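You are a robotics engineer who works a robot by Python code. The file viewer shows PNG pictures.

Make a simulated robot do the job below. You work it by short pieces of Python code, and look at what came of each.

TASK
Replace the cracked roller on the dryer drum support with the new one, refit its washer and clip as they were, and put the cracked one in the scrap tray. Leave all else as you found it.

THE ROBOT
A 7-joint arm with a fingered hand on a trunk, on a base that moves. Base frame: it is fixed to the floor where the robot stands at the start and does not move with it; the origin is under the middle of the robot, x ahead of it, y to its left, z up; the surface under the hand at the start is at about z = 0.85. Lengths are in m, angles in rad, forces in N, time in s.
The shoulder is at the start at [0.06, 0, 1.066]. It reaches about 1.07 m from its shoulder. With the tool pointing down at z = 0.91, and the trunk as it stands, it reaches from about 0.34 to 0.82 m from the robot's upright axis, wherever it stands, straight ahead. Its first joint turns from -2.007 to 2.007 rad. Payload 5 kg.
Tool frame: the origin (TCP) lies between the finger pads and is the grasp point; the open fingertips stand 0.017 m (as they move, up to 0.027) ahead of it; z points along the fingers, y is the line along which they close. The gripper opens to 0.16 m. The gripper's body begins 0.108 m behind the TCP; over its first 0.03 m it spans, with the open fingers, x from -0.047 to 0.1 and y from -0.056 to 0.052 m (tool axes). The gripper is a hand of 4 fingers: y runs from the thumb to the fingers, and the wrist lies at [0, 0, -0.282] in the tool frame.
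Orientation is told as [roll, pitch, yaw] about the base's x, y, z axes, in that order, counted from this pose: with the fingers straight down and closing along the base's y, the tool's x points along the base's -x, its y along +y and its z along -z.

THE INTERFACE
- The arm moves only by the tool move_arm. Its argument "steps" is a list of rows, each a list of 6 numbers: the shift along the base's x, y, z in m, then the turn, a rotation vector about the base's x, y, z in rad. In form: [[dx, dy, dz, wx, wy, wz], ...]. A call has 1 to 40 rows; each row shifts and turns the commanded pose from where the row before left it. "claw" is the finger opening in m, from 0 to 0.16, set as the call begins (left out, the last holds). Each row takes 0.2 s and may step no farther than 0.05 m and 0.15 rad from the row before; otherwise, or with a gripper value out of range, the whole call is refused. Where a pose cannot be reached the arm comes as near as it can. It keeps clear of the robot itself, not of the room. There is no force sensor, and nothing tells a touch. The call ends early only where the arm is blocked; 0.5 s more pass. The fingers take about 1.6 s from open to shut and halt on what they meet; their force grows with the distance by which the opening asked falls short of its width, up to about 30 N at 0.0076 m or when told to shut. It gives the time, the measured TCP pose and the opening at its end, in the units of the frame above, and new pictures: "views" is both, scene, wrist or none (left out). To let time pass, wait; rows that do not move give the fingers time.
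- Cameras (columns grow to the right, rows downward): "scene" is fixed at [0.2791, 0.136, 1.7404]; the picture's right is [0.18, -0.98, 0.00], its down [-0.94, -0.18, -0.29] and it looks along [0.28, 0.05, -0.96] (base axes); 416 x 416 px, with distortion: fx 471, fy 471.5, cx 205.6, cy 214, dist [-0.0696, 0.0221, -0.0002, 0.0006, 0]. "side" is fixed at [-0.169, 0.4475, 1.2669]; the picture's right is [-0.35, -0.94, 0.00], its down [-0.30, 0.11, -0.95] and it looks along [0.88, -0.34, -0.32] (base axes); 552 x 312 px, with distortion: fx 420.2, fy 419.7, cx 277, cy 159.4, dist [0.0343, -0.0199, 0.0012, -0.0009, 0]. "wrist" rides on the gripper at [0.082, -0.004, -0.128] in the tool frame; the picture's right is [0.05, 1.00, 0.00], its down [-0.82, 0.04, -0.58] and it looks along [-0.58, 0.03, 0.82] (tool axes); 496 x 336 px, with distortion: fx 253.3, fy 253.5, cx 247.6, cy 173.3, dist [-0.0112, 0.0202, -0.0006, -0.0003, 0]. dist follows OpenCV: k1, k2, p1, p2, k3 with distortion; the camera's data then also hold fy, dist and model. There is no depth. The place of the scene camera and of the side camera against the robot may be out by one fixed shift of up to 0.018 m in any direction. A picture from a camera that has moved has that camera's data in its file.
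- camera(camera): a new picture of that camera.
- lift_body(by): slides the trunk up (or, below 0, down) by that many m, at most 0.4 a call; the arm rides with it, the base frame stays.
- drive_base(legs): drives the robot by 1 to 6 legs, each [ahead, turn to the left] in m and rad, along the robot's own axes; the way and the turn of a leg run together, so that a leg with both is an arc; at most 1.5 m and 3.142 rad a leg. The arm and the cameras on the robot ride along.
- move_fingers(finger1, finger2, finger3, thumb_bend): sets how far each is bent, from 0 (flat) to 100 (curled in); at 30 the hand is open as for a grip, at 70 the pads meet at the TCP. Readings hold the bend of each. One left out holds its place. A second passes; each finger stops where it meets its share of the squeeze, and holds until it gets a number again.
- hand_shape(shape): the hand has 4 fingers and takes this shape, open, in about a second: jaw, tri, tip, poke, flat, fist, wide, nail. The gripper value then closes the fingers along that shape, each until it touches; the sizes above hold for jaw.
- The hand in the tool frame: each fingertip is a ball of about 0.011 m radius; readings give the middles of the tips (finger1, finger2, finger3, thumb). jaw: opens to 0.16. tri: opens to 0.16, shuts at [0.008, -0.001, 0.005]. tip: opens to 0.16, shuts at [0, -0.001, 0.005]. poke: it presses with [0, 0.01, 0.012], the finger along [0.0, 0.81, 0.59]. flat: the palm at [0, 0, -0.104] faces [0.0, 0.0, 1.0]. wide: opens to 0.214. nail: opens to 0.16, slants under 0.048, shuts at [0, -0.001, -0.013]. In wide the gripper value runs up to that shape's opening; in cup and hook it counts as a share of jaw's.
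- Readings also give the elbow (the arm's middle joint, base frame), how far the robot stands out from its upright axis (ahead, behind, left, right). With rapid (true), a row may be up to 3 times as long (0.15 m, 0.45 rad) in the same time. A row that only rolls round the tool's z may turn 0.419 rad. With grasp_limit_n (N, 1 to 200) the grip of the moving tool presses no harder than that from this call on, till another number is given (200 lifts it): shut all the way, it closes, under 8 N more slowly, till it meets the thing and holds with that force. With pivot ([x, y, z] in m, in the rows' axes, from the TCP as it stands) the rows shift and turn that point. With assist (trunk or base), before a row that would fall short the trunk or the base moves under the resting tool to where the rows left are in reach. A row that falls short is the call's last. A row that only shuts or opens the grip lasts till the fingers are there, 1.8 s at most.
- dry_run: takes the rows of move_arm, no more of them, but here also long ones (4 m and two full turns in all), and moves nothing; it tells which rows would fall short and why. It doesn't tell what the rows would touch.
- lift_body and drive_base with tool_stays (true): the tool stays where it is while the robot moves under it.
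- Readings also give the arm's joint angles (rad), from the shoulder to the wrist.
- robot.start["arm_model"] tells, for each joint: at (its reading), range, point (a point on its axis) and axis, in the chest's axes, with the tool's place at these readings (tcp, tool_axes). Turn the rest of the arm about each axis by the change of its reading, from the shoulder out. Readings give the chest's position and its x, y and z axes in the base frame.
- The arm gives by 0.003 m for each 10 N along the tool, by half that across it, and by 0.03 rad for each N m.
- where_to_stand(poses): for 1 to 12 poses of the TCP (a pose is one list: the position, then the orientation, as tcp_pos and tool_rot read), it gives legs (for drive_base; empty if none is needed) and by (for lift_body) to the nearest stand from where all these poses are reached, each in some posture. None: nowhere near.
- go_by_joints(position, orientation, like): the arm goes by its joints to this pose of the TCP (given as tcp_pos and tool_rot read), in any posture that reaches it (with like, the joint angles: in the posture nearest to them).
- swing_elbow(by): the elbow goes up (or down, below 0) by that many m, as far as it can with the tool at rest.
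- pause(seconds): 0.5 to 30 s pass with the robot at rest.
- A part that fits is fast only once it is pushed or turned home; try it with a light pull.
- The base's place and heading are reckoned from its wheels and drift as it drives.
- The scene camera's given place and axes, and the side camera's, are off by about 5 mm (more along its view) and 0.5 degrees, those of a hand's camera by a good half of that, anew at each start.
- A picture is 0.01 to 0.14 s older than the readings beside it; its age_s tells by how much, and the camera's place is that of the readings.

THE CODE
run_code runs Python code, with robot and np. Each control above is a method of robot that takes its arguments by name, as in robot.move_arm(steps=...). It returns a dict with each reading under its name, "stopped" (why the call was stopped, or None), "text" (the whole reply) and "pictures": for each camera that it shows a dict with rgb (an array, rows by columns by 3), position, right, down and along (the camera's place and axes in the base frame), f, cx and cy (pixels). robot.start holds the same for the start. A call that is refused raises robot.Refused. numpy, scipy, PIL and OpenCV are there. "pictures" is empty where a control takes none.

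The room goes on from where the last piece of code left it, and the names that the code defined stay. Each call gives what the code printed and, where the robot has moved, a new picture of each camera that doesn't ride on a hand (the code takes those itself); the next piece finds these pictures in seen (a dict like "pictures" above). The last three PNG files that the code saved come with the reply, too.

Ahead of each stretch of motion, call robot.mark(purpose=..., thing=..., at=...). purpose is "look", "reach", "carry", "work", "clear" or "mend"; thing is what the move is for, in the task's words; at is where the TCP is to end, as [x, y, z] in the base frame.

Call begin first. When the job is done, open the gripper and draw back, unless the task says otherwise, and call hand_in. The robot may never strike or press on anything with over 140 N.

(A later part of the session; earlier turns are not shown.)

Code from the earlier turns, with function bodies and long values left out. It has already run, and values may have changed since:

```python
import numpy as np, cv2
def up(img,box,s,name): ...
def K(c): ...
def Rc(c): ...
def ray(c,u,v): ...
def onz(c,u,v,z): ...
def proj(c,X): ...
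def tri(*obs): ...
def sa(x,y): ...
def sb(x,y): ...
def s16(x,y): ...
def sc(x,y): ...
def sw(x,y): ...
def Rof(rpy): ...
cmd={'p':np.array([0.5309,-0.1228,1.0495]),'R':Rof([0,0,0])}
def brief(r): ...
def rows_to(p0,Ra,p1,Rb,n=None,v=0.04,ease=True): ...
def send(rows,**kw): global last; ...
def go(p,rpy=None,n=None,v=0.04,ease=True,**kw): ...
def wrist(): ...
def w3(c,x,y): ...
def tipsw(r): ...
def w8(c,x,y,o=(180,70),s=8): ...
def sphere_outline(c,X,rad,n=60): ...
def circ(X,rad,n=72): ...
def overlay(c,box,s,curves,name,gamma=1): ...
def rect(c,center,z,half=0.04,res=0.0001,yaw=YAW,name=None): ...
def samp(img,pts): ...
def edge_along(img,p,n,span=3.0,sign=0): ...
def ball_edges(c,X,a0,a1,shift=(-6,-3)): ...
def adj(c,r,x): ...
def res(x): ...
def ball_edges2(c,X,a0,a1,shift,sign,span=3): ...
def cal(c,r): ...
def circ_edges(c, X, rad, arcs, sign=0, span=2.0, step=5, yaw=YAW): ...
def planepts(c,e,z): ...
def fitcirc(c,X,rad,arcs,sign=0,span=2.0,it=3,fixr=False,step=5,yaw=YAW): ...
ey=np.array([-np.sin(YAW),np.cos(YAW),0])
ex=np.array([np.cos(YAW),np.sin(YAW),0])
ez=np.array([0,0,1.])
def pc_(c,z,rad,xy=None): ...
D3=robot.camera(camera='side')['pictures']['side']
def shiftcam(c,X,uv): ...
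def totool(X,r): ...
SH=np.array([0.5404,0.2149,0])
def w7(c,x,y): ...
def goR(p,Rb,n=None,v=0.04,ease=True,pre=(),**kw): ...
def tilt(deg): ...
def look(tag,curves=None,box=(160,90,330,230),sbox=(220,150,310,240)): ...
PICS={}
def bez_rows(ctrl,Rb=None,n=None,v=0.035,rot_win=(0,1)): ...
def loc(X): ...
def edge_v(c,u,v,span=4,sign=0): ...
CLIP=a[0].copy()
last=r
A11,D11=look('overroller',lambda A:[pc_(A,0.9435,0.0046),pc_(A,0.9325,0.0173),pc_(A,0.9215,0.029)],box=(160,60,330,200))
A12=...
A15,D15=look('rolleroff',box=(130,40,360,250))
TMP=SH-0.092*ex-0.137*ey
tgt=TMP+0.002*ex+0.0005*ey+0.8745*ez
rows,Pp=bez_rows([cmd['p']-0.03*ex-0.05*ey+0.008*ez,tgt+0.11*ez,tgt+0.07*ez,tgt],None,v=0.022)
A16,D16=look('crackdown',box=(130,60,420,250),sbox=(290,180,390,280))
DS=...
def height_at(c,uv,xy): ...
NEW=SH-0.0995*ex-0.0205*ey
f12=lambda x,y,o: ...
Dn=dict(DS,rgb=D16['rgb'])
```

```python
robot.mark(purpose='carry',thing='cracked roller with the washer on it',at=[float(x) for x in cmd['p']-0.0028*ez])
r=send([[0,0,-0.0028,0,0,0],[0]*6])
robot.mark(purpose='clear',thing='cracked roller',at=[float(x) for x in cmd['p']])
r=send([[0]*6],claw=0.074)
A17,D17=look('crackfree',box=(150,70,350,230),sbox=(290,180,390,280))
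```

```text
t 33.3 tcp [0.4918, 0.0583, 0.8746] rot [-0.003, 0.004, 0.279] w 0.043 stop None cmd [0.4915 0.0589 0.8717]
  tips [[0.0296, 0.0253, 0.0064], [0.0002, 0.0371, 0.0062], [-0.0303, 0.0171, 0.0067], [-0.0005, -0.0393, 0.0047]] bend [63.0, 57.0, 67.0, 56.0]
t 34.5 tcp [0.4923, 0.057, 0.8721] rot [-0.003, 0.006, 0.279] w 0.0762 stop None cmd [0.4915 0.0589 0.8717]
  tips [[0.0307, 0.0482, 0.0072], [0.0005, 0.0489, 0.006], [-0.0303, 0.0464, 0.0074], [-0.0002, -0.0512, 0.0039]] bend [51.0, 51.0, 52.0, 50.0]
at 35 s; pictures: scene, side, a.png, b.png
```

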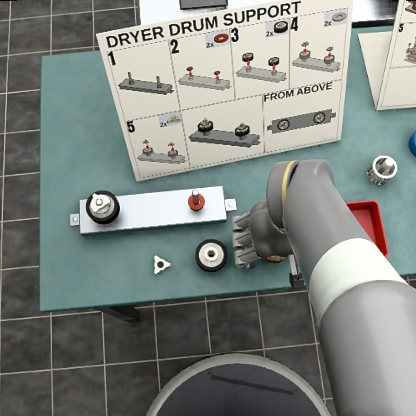

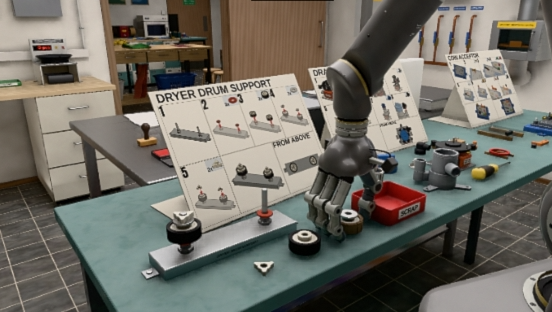

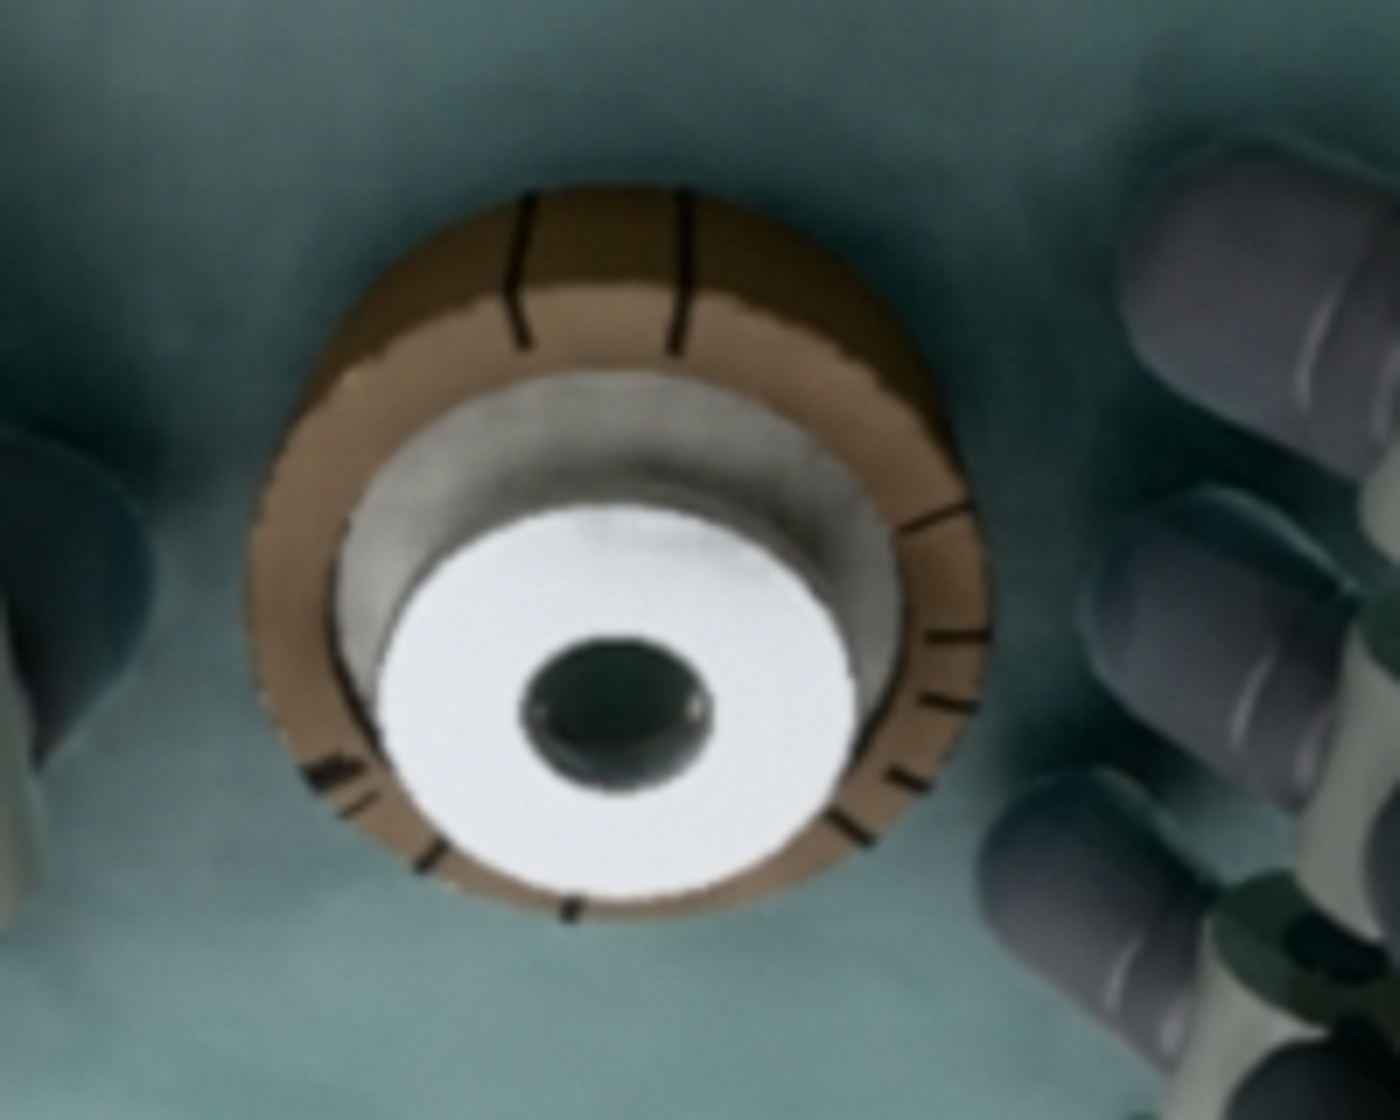

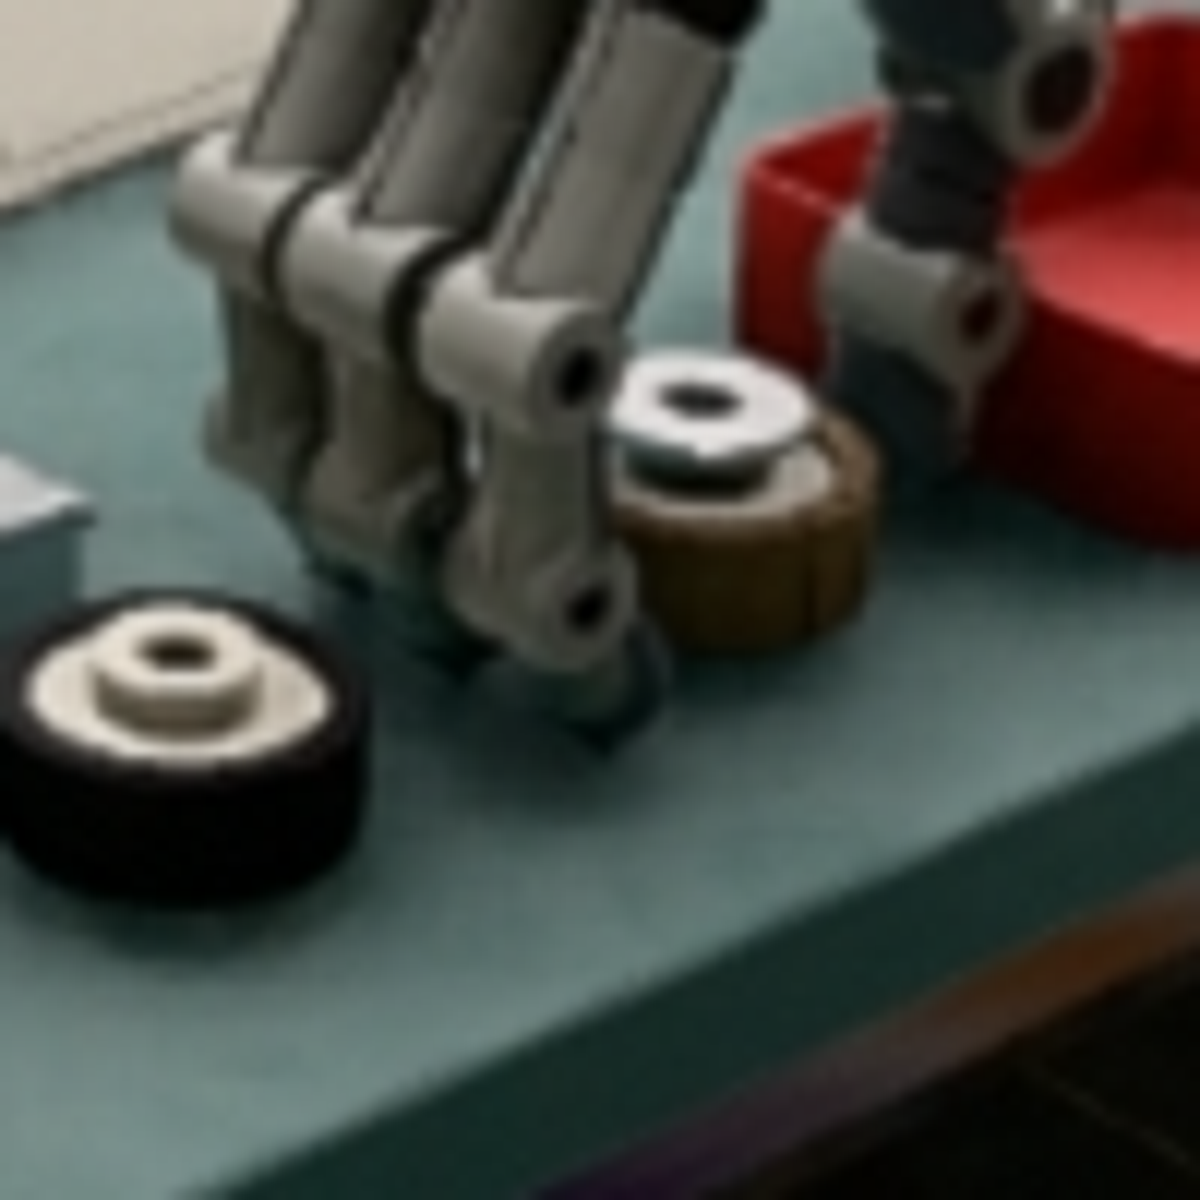

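```python
a=fitcirc(A17,onz(A17,150+617/7-.5,70+705/7-.5,0.8878),0.0174,[(0,355)],-1); WASH=a[0].copy(); print('washer',loc(a[0]),a[1],a[3])
tgt=NEW+0.0005*ey+0.8728*ez
p0=cmd['p'].copy()
rows,Pp=bez_rows([p0+0.055*ez,p0+0.062*ez,(p0+tgt)/2+0.07*ez,tgt+0.062*ez,tgt+0.055*ez,tgt],None,v=0.028)
print(loc(Pp))
robot.mark(purpose='reach',thing='new roller',at=[float(x) for x in tgt])
r=send(rows,claw=0.078)
A18,D18=look('atnew',lambda A:[pc_(A,0.8835,0.0063,NEW),pc_(A,0.8765,0.0295,NEW)],box=(150,70,350,230),sbox=(250,190,350,290))
```

```text
washer [[-0.0939 -0.1376  0.8878]] 0.0173610258350492 0.05324945819674791
[[-0.09   -0.1365  0.8717]
 [-0.09   -0.1365  0.8764]
 [-0.09   -0.1363  0.8894]
 [-0.0903 -0.1332  0.9084]
 [-0.0915 -0.1177  0.9257]
 [-0.0936 -0.0922  0.9326]
 [-0.0959 -0.0647  0.9329]
 [-0.0979 -0.039   0.9266]
 [-0.0992 -0.0233  0.9095]
 [-0.0995 -0.0202  0.8905]
 [-0.0995 -0.02    0.8775]
 [-0.0995 -0.02    0.8728]]
t 37.2 tcp [0.449, 0.1691, 0.8724] rot [0.001, 0.002, 0.279] w 0.0771 stop None cmd [0.4503 0.1682 0.8728]
  tips [[0.0298, 0.05, 0.007], [0.0005, 0.0489, 0.006], [-0.0295, 0.0493, 0.0053], [-0.0006, -0.0508, 0.0046]] bend [50.0, 51.0, 51.0, 51.0]
at 37 s; pictures: scene, side, a.png, b.png
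```

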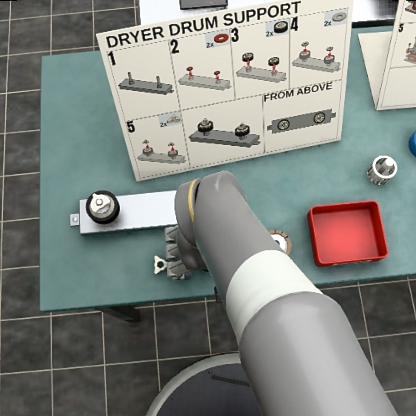

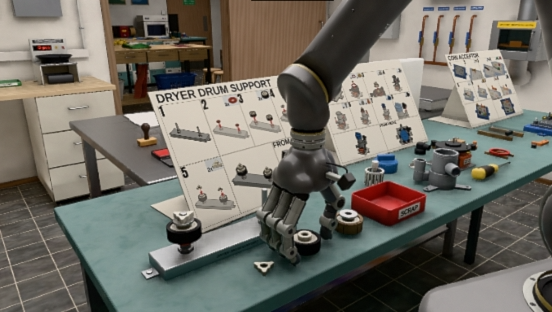

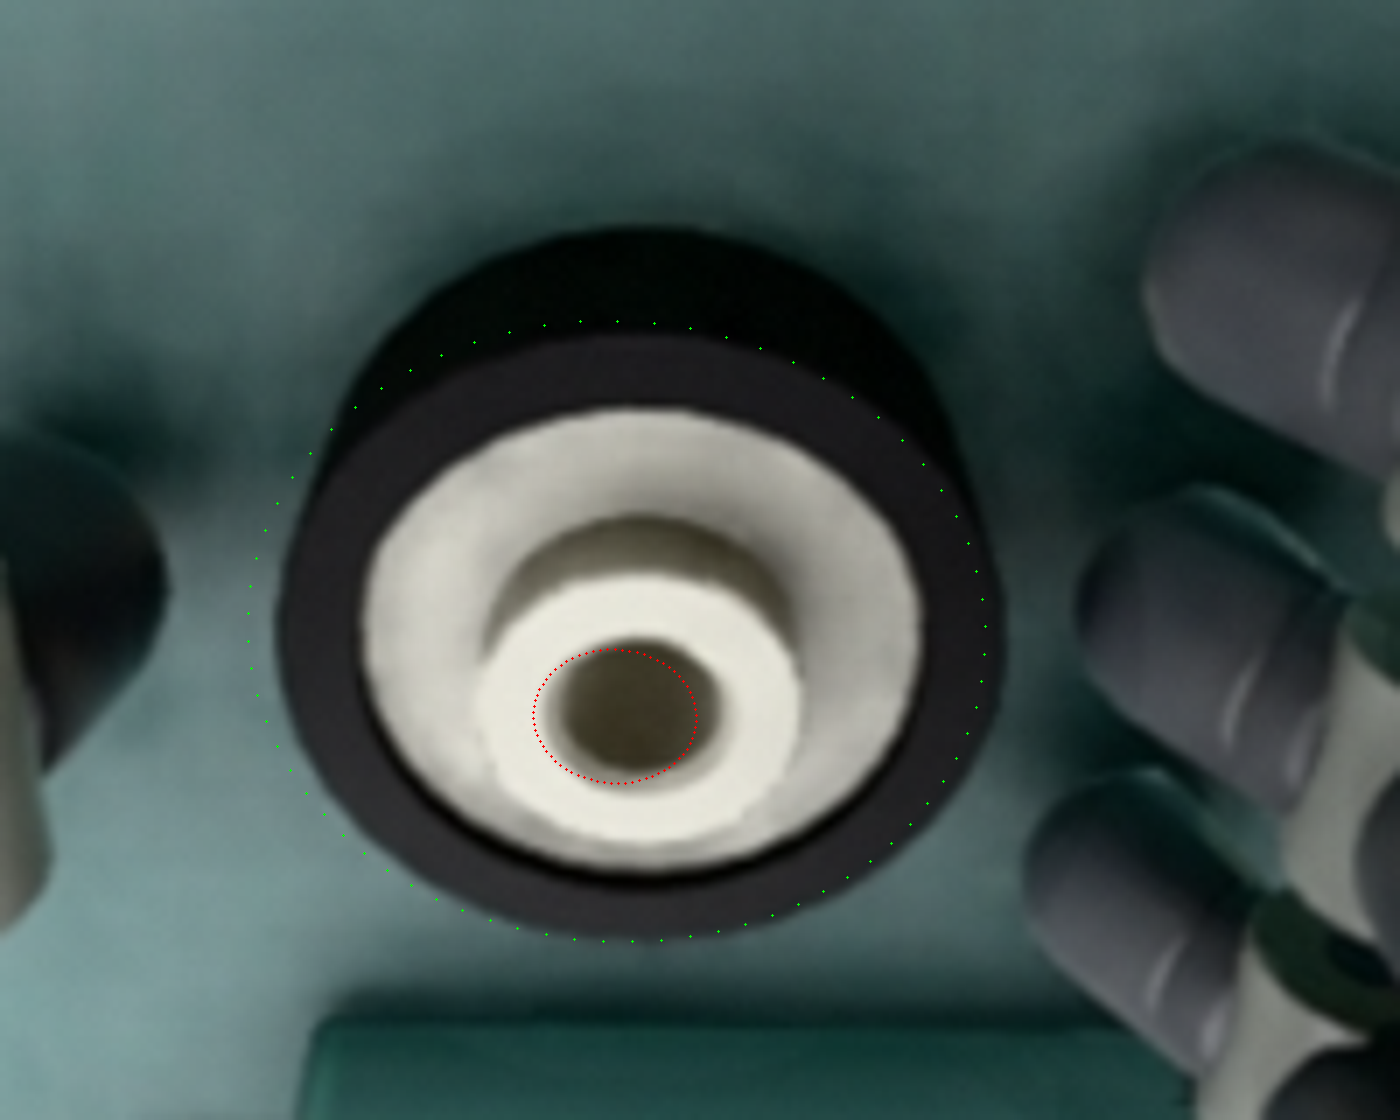

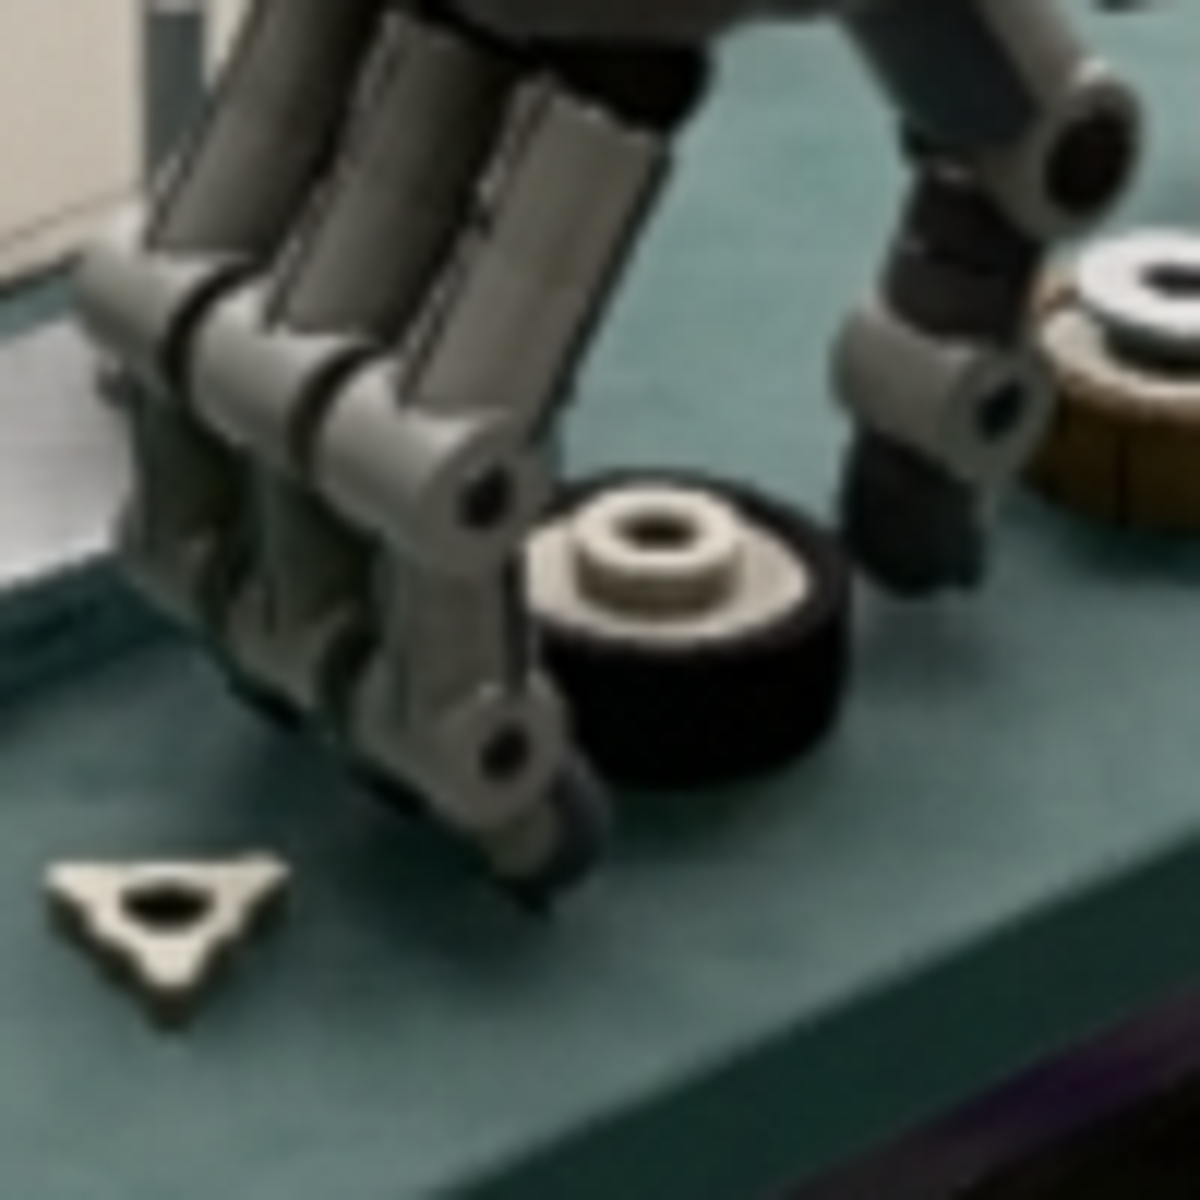

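```python
robot.mark(purpose='reach',thing='new roller',at=[float(x) for x in cmd['p']])
r=send([[0]*6]*3,claw=0.0,grasp_limit_n=16)
A19,D19=look('newgrip',box=(150,70,350,230),sbox=(250,190,350,290))
```

```text
t 39.1 tcp [0.449, 0.1692, 0.8726] rot [0.001, 0.002, 0.279] w 0.046 stop None cmd [0.4503 0.1682 0.8728]
  tips [[0.0302, 0.0226, 0.0075], [0.0002, 0.0403, 0.0069], [-0.0303, 0.0247, 0.0073], [-0.0004, -0.0416, 0.0041]] bend [64.0, 55.0, 63.0, 56.0]
at 39 s; pictures: scene, side, a.png, b.png
```

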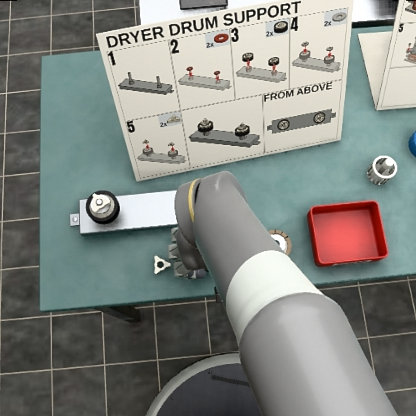

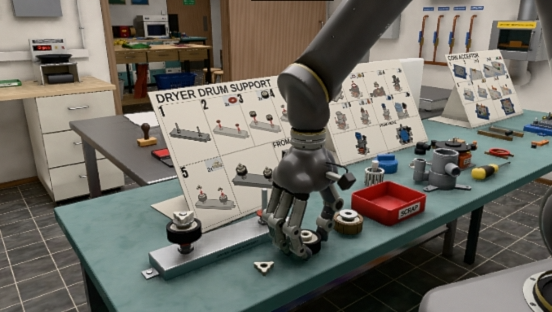

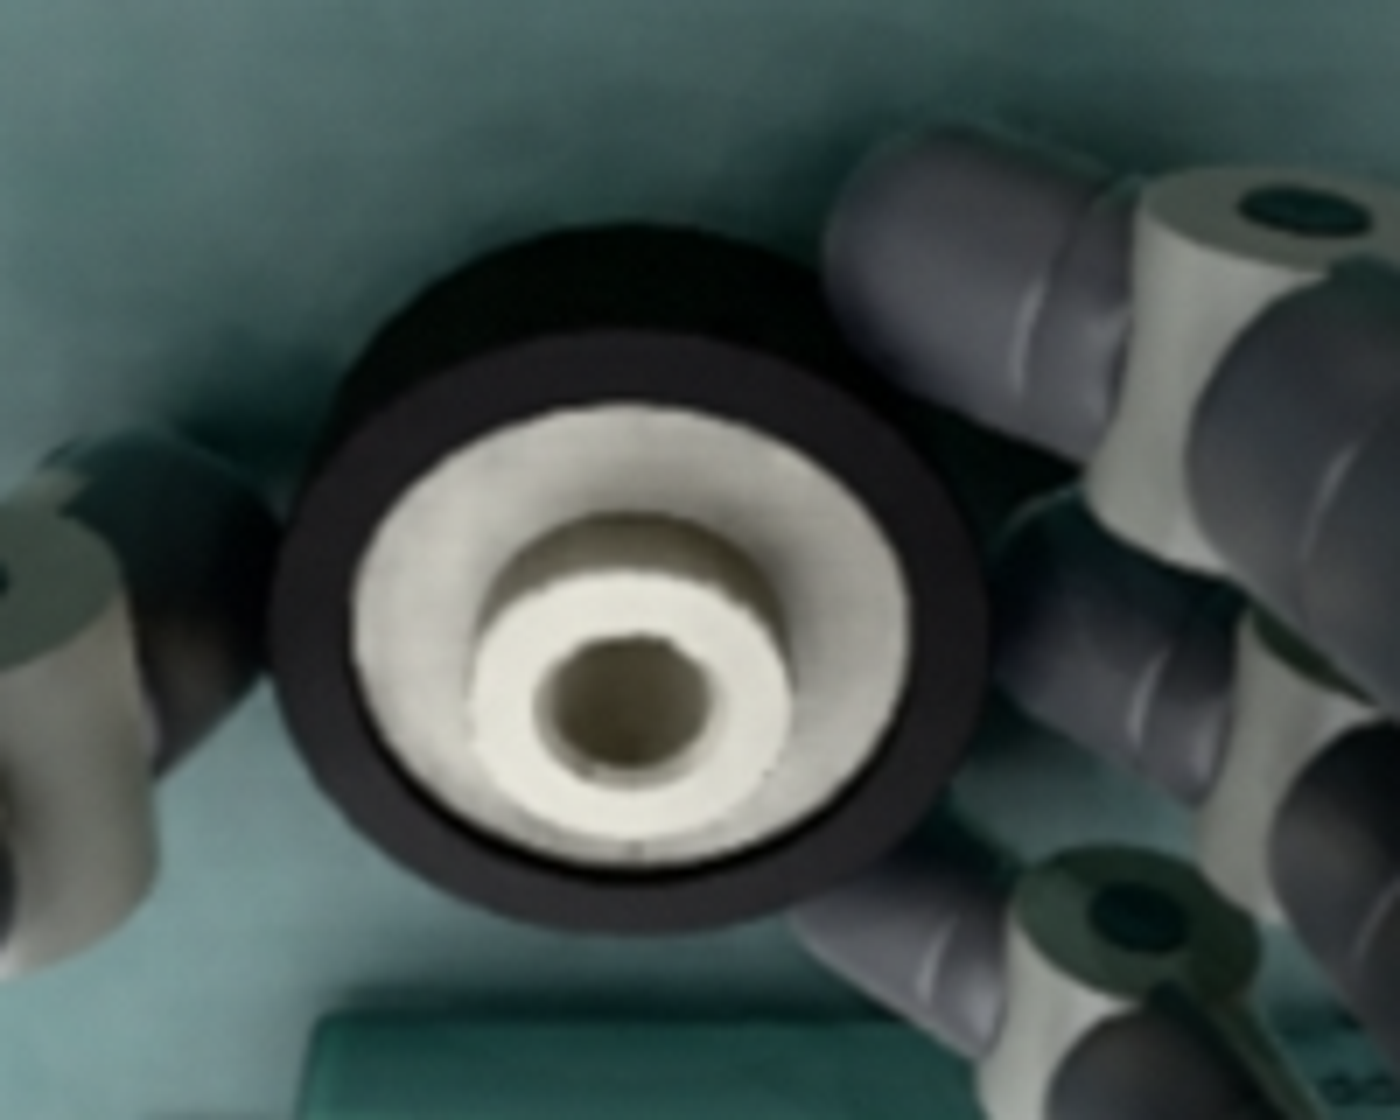

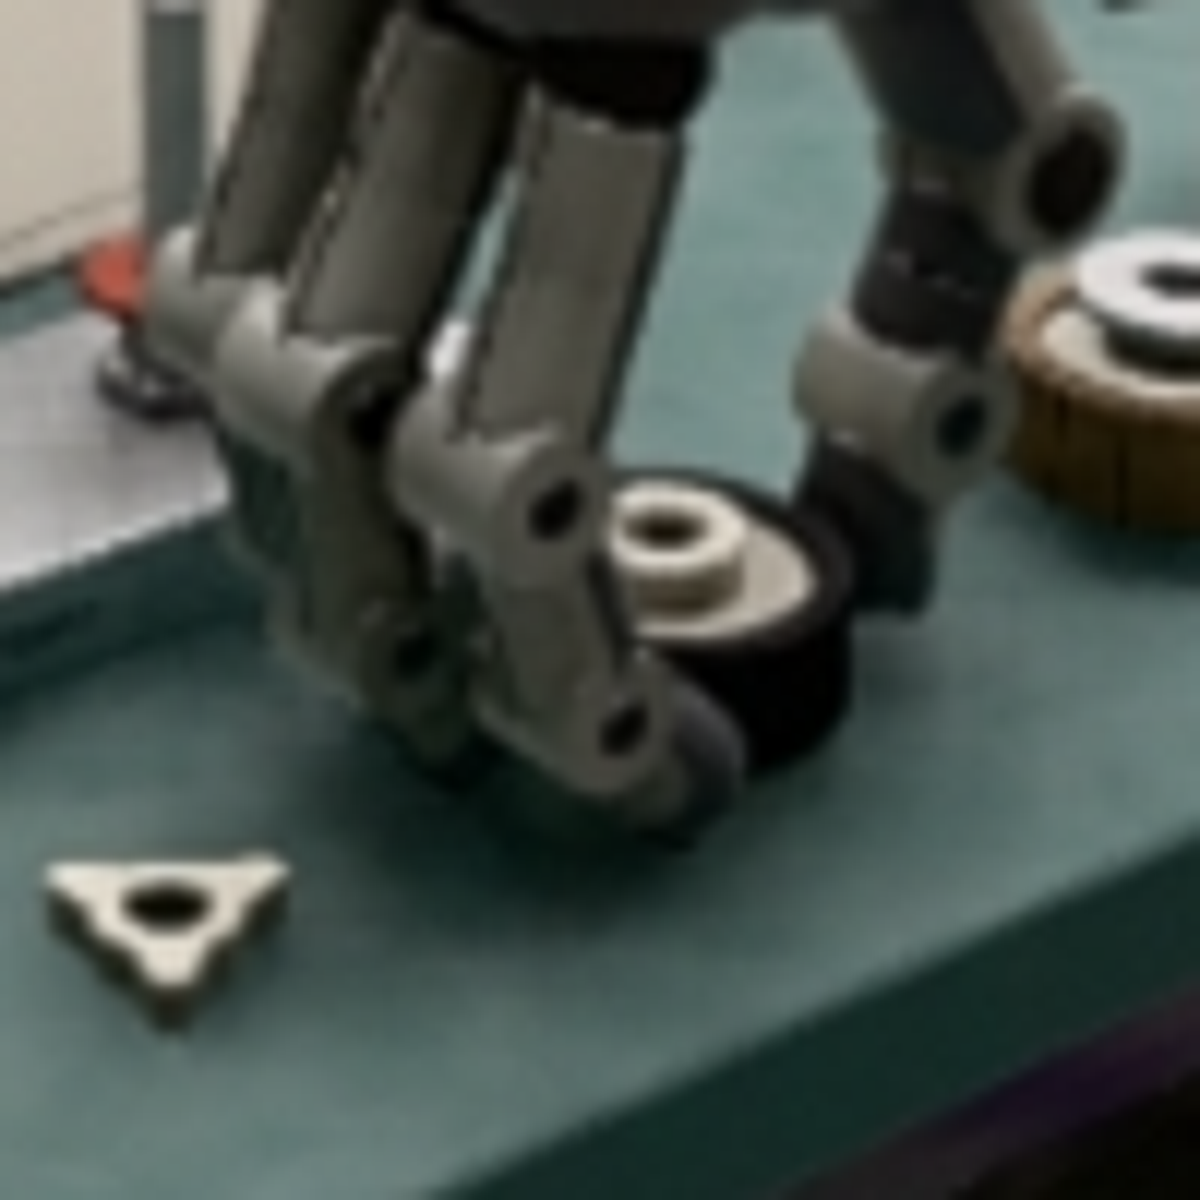

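```python
tgt=SH-0.0018*ex+0.0006*ey+0.975*ez
p0=cmd['p'].copy()
rows,Pp=bez_rows([p0+0.09*ez,p0+0.135*ez,tgt-0.05*ex+0.03*ez,tgt+0.022*ez,tgt],None,v=0.028)
print(loc(Pp))
robot.mark(purpose='carry',thing='new roller',at=[float(x) for x in SH-0.0018*ex+0.0006*ey+0.915*ez])
r=send(rows)
A20,D20=look('newover',box=(130,40,340,210))
up(A15['rgb'],(130,40,340,210),7,'c.png')
```

```text
[[-0.0995 -0.02    0.8728]
 [-0.0995 -0.02    0.8769]
 [-0.0995 -0.02    0.8882]
 [-0.0993 -0.0199  0.9052]
 [-0.0984 -0.0196  0.9266]
 [-0.0954 -0.0184  0.9507]
 [-0.0869 -0.0156  0.9747]
 [-0.069  -0.0104  0.9917]
 [-0.046  -0.0051  0.9968]
 [-0.0252 -0.0015  0.9942]
 [-0.0097  0.0002  0.9875]
 [-0.0025  0.0006  0.979 ]
 [-0.0018  0.0006  0.975 ]]
t 41.8 tcp [0.5378, 0.2168, 0.9748] rot [0.001, 0.003, 0.279] w 0.0435 stop None cmd [0.5385 0.215  0.975 ]
  tips [[0.0297, 0.0208, 0.005], [0.0001, 0.037, 0.0058], [-0.0296, 0.0229, 0.0059], [0.0004, -0.0383, 0.0037]] bend [65.0, 57.0, 64.0, 57.0]
at 42 s; pictures: scene, side, a.png, b.png, c.png
```

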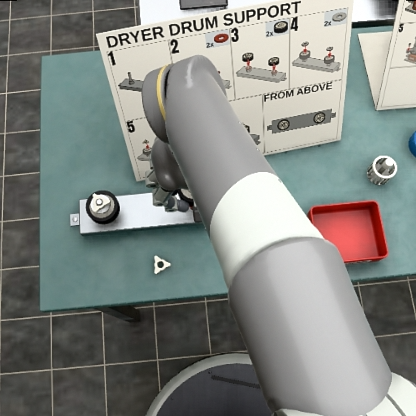

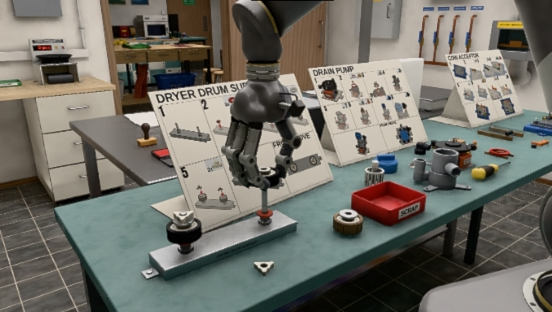

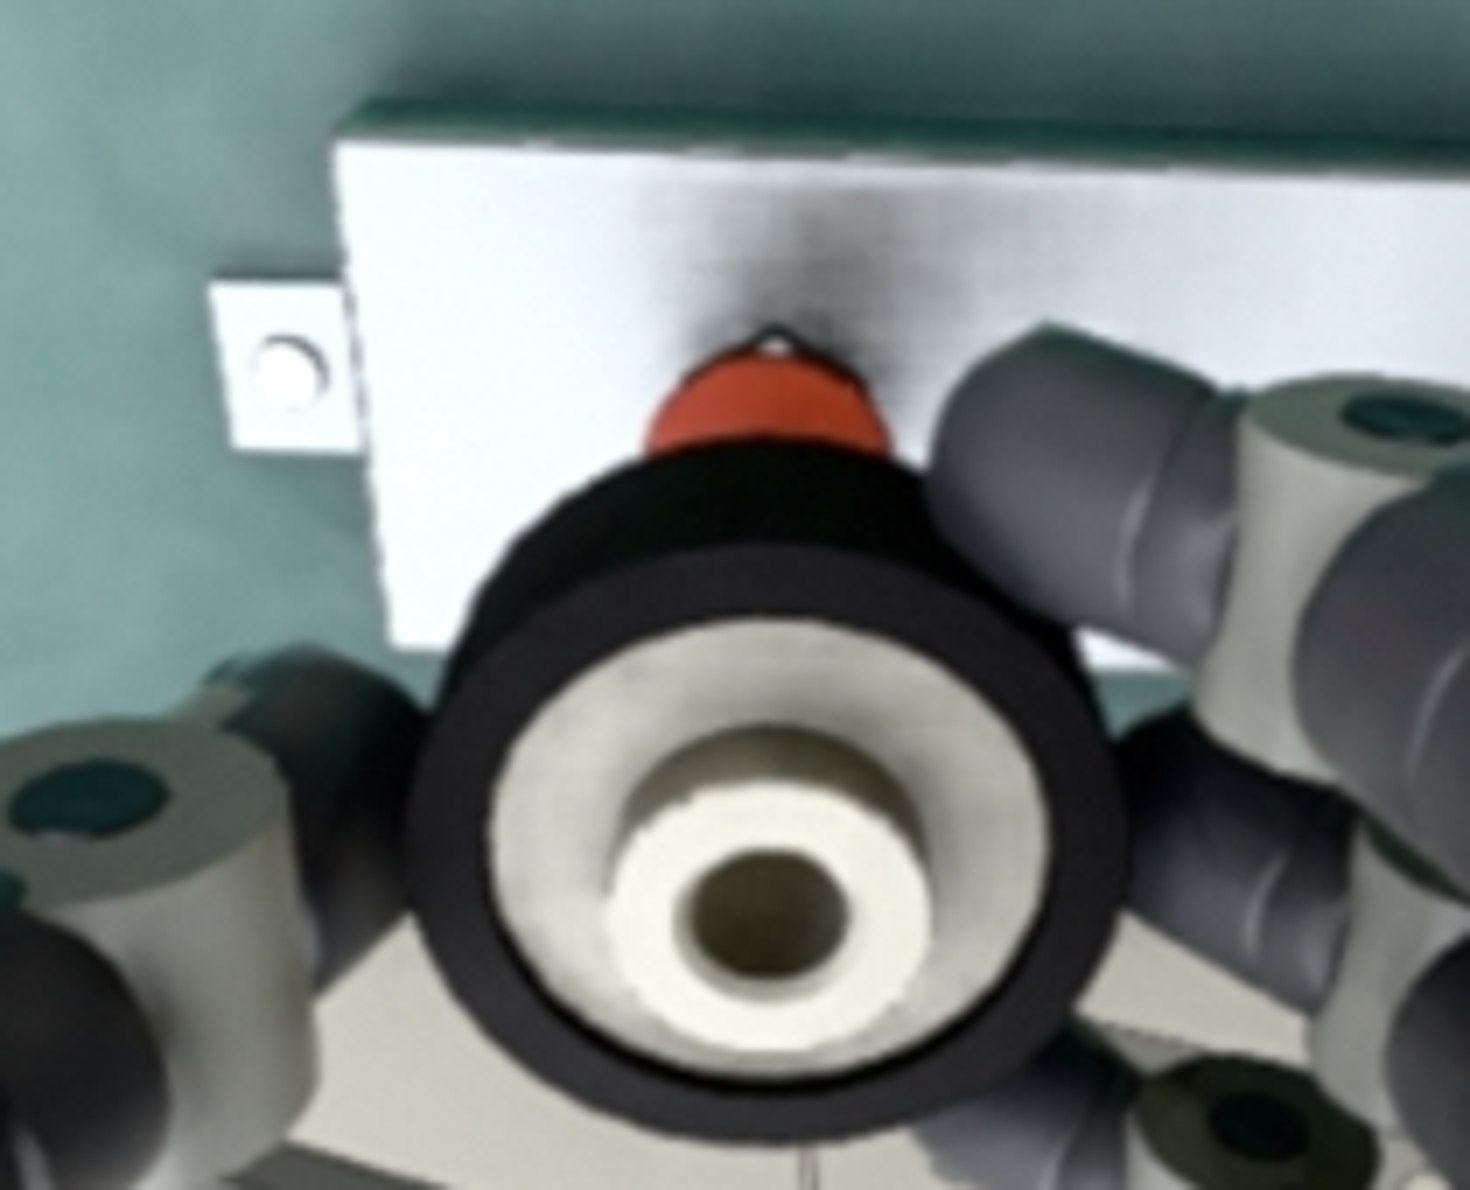

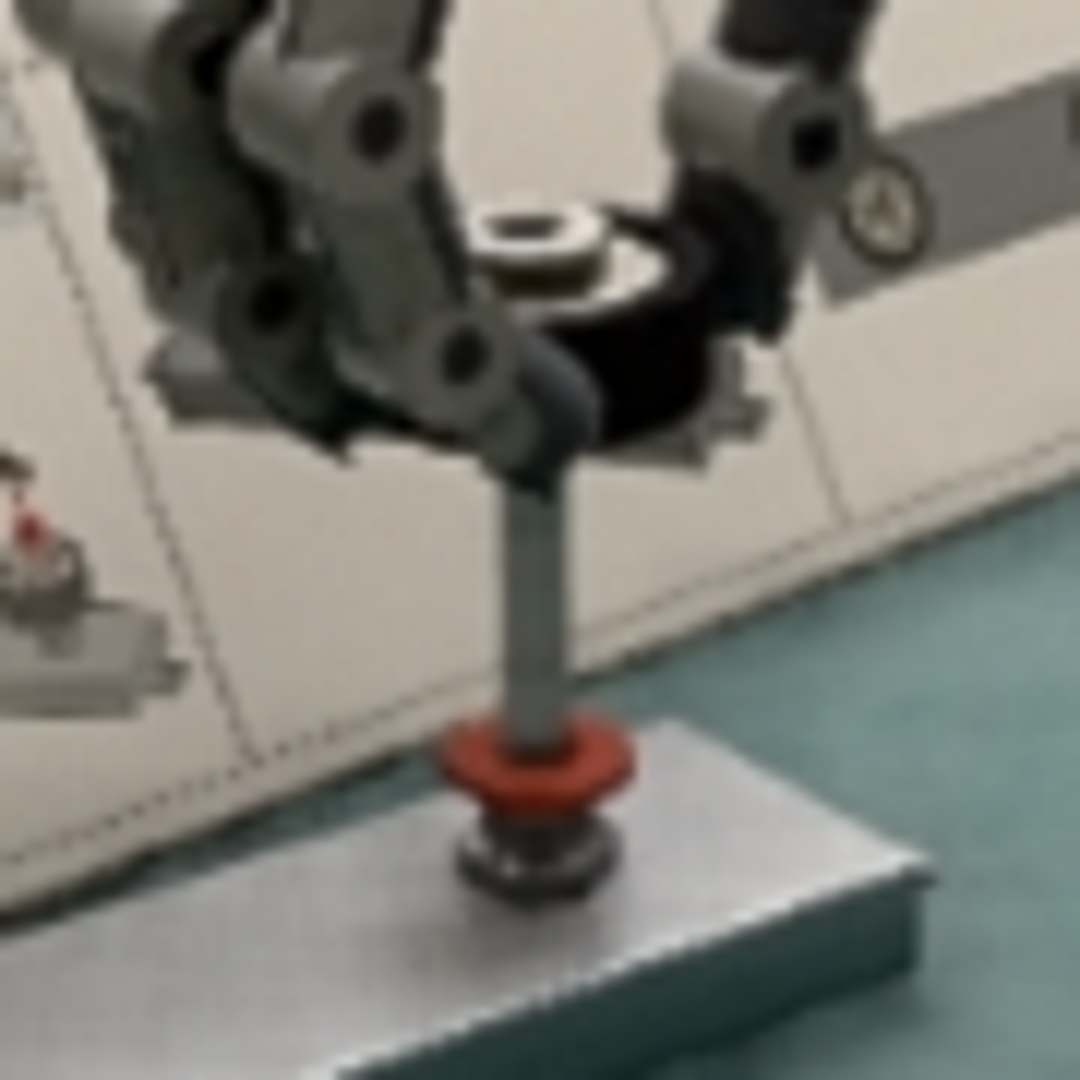

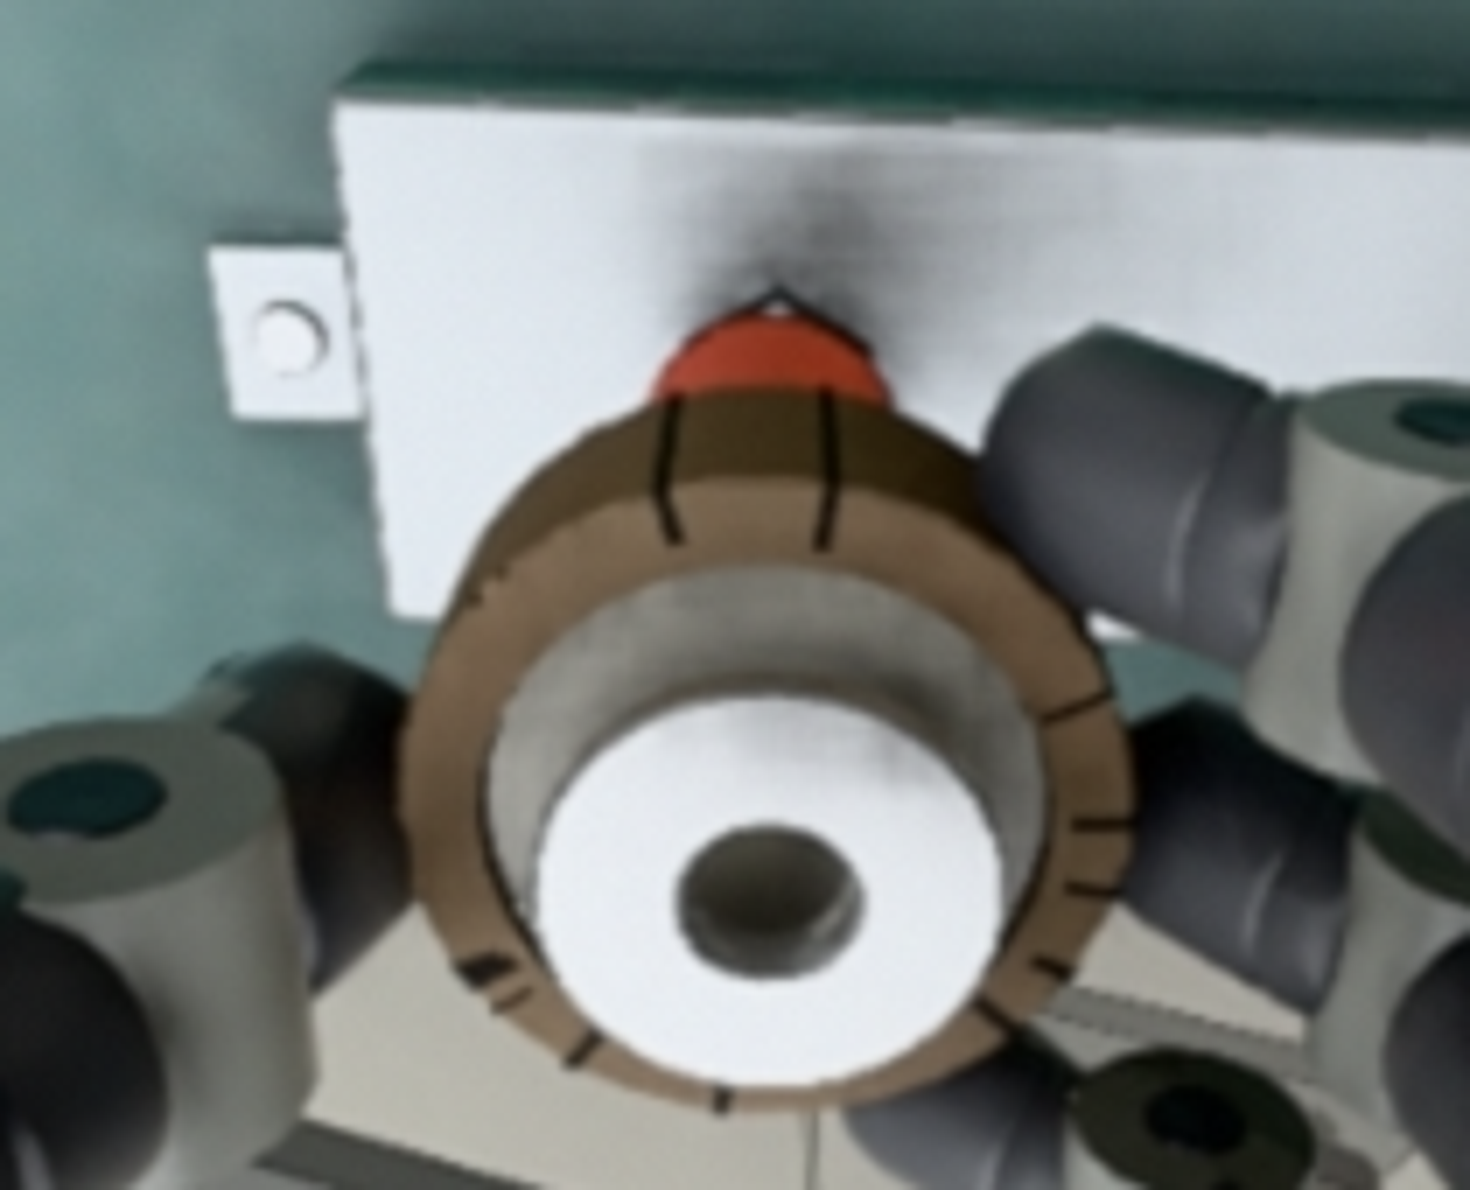

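```python
def red(A):
    return fitcirc(A,[*SH[:2],0.892],0.0155,[(-165,-105),(-75,-35)],0,span=3,step=4)
for nm,A in(('15',A15),('20',A20)):
    a=red(A); print(nm,'red',loc(a[0]),a[1],a[3])
    a=fitcirc(A,[*SH[:2],0.892],0.0158,[(-165,-105),(-75,-35)],0,span=3,step=4,fixr=True); print(nm,'red fix',loc(a[0]))
# inner circle of the roller: height from its apparent radius
def inner(A,uv,z0,arcs,R=None):
    a=fitcirc(A,onz(A,*uv,z0),0.022,arcs,-1,span=3)
    if R is None: return a
    o=A['position']; X=o+(a[0]-o)*R/a[1]; return X,a[3]
a=inner(A12,(130+770/7,80+515/7),0.9192,[(-200,20)]); print('cracked on shaft',loc(a[0]),a[1]); Rin=a[1]
a=inner(A11,(160+570/7,60+400/7),0.9192,[(-200,20)]); print('cracked on shaft 11',loc(a[0]),a[1])
print('15',loc(inner(A15,(130+767/7,40+790/7),0.978,[(-200,20)],Rin)[0]))
for z in(0.874,0.875):
  a=inner(A18,(150+640/7,70+640/7),z,[(-200,20)]); print('new on table',loc(a[0]),a[1])
print('18',loc(inner(A18,(150+640/7,70+640/7),0.875,[(-200,20)],Rin)[0]))
print('20',loc(inner(A20,(130+770/7,40+850/7),0.977,[(-200,20)],Rin)[0]))
for nm,A,uv,z in(('18',A18,(150+638/7,70+708/7),0.8835),('20',A20,(130+768/7,40+917/7),0.9858)):
    a=fitcirc(A,onz(A,*uv,z),0.0122,[(-200,20)],-1); print(nm,'hub',loc(a[0]),a[1],totool(a[0],PICS['atnew' if nm=='18' else 'newover'][3]))
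Dn=dict(DS,rgb=D20['rgb'])
overlay(Dn,(240,155,295,225),16,[pc_(Dn,0.9845,0.0122),pc_(Dn,0.978,0.0295),pc_(Dn,0.957,0.0295),pc_(Dn,0.892,0.0158),pc_(Dn,0.92,0.0056)],'a.png',0.6)
```

```text
15 red [[-0.003  -0.0003  0.892 ]] 0.015078572296871614 0.09449014601906058
15 red fix [[-0.0021 -0.0002  0.892 ]]
20 red [[-0.003  -0.0007  0.892 ]] 0.015115441660316606 0.1742737941974864
20 red fix [[-0.002  -0.0006  0.892 ]]
code8:16: RuntimeWarning: invalid value encountered in scalar divide
  return p+n*(t[lo:hi+1]@w[lo:hi+1]/w[lo:hi+1].sum())
Traceback (most recent call last):
  File "code34", line 12, in <module>
    a=inner(A12,(130+770/7,80+515/7),0.9192,[(-200,20)]); print('cracked on shaft',loc(a[0]),a[1]); Rin=a[1]
  File "code34", line 9, in inner
    a=fitcirc(A,onz(A,*uv,z0),0.022,arcs,-1,span=3)
  File "code10", line 24, in fitcirc
    g=least_squares(lambda x:(np.linalg.norm(q-x[:2],axis=1)-(rad if fixr else x[2]))*1000,[X[0],X[1],rad],loss='soft_l1',f_scale=0.15,x_scale=0.001)
ValueError: Residuals are not finite in the initial point.
at 42 s; pictures: none, as the robot has not moved
```

```python
_ea=edge_along if '_ea' not in globals() else _ea
def edge_along(*a,**k):
    with np.errstate(all='ignore'): e=_ea(*a,**k)
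    return e if e is not None and np.all(np.isfinite(e)) else None
a=inner(A12,(130+770/7,80+535/7),0.9192,[(-190,10)]); print('cracked on shaft',loc(a[0]),a[1],a[3]); Rin=a[1]
a=inner(A11,(160+570/7,60+410/7),0.9192,[(-200,20)]); print('cracked on shaft 11',loc(a[0]),a[1],a[3])
print('15',loc(inner(A15,(130+767/7,40+800/7),0.978,[(-190,10)],Rin)[0]))
for z in(0.874,0.875):
  a=inner(A18,(150+640/7,70+640/7),z,[(-190,10)]); print('new on table',loc(a[0]),a[1],a[3])
print('18',loc(inner(A18,(150+640/7,70+640/7),0.875,[(-190,10)],Rin)[0]))
print('20',loc(inner(A20,(130+770/7,40+850/7),0.977,[(-190,10)],Rin)[0]))
for nm,A,uv,z in(('18',A18,(150+638/7,70+708/7),0.8835),('20',A20,(130+768/7,40+917/7),0.9858)):
    a=fitcirc(A,onz(A,*uv,z),0.0122,[(-200,20)],-1); print(nm,'hub',loc(a[0]),a[1],totool(a[0],PICS['atnew' if nm=='18' else 'newover'][3]))
Dn=dict(DS,rgb=D20['rgb'])
overlay(Dn,(240,155,295,225),16,[pc_(Dn,0.9845,0.0122),pc_(Dn,0.978,0.0295),pc_(Dn,0.957,0.0295),pc_(Dn,0.892,0.0158),pc_(Dn,0.92,0.0056)],'a.png',0.6)
```

```text
cracked on shaft [[0.0008 0.0011 0.9192]] 0.022321891531509683 0.10980680989275751
cracked on shaft 11 [[ 0.0009 -0.0006  0.9192]] 0.02227704919889069 0.08461686272987975
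15 [[-0.0009  0.001   0.9765]]
new on table [[-0.0985 -0.0186  0.874 ]] 0.022733550984678438 0.1639141376469505
new on table [[-0.0991 -0.0186  0.875 ]] 0.022546953078455965 0.1621132798943839
18 [[-0.0999 -0.0186  0.8762]]
20 [[-0.0016  0.0014  0.9784]]
18 hub [[-0.1002 -0.0186  0.8835]] 0.012356526326121234 [-0.0003  0.0002 -0.0111]
20 hub [[-0.002   0.0015  0.9858]] 0.012423466446617933 [ 0.     -0.0011 -0.011 ]
at 42 s; pictures: a.png
```

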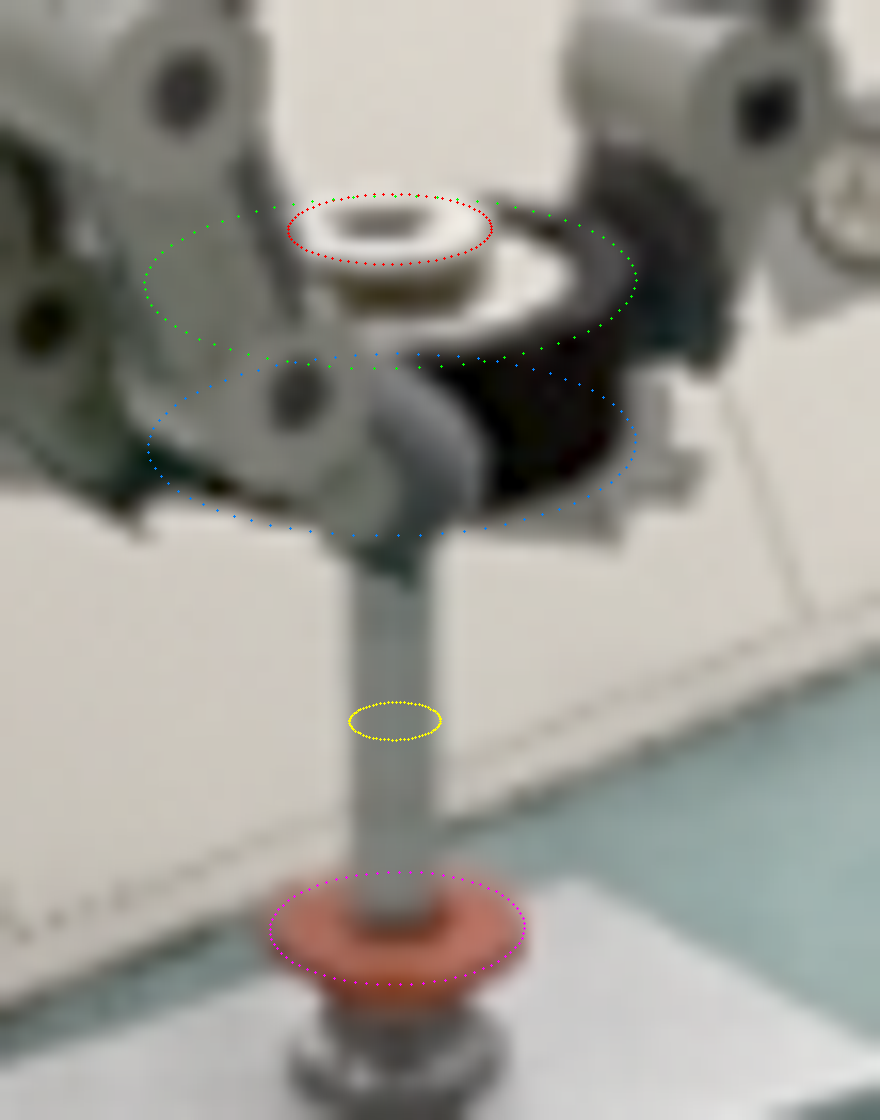

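```python
robot.mark(purpose='carry',thing='new roller',at=[float(x) for x in [*(cmd['p']-0.0015*ey)[:2],0.915]])
r=go(cmd['p']-0.0015*ey-0.006*ez,n=3)
A21,D21=look('newover2',box=(130,40,340,210))
a=fitcirc(A21,[*SH[:2],0.892],0.0158,[(-165,-105),(-75,-35)],0,span=3,step=4,fixr=True); print('red fix',loc(a[0]))
z=last['tcp_pos'][2]+0.011
a=fitcirc(A21,onz(A21,130+768/7,40+917/7,z),0.0122,[(-200,20)],-1); print('hub',loc(a[0]),a[1],totool(a[0],last))
Dn=dict(DS,rgb=D21['rgb'])
overlay(Dn,(240,155,295,225),16,[pc_(Dn,z-0.001,0.0122),pc_(Dn,z-0.001,0.0068),pc_(Dn,z-0.0075,0.0295),pc_(Dn,0.892,0.0158),pc_(Dn,0.92,0.0056)],'b.png',0.8)
```

```text
t 42.8 tcp [0.5399, 0.2125, 0.968] rot [0.001, 0.002, 0.279] w 0.0435 stop None cmd [0.5389 0.2135 0.969 ]
  tips [[0.0297, 0.0208, 0.005], [0.0001, 0.037, 0.0058], [-0.0296, 0.0229, 0.0059], [0.0004, -0.0383, 0.0037]] bend [65.0, 57.0, 64.0, 57.0]
red fix [[-0.0015  0.0004  0.892 ]]
hub [[-0.0014 -0.0011  0.979 ]] 0.01246784297607161 [ 0.0003  0.0011 -0.011 ]
at 43 s; pictures: scene, side, a.png, b.png
```

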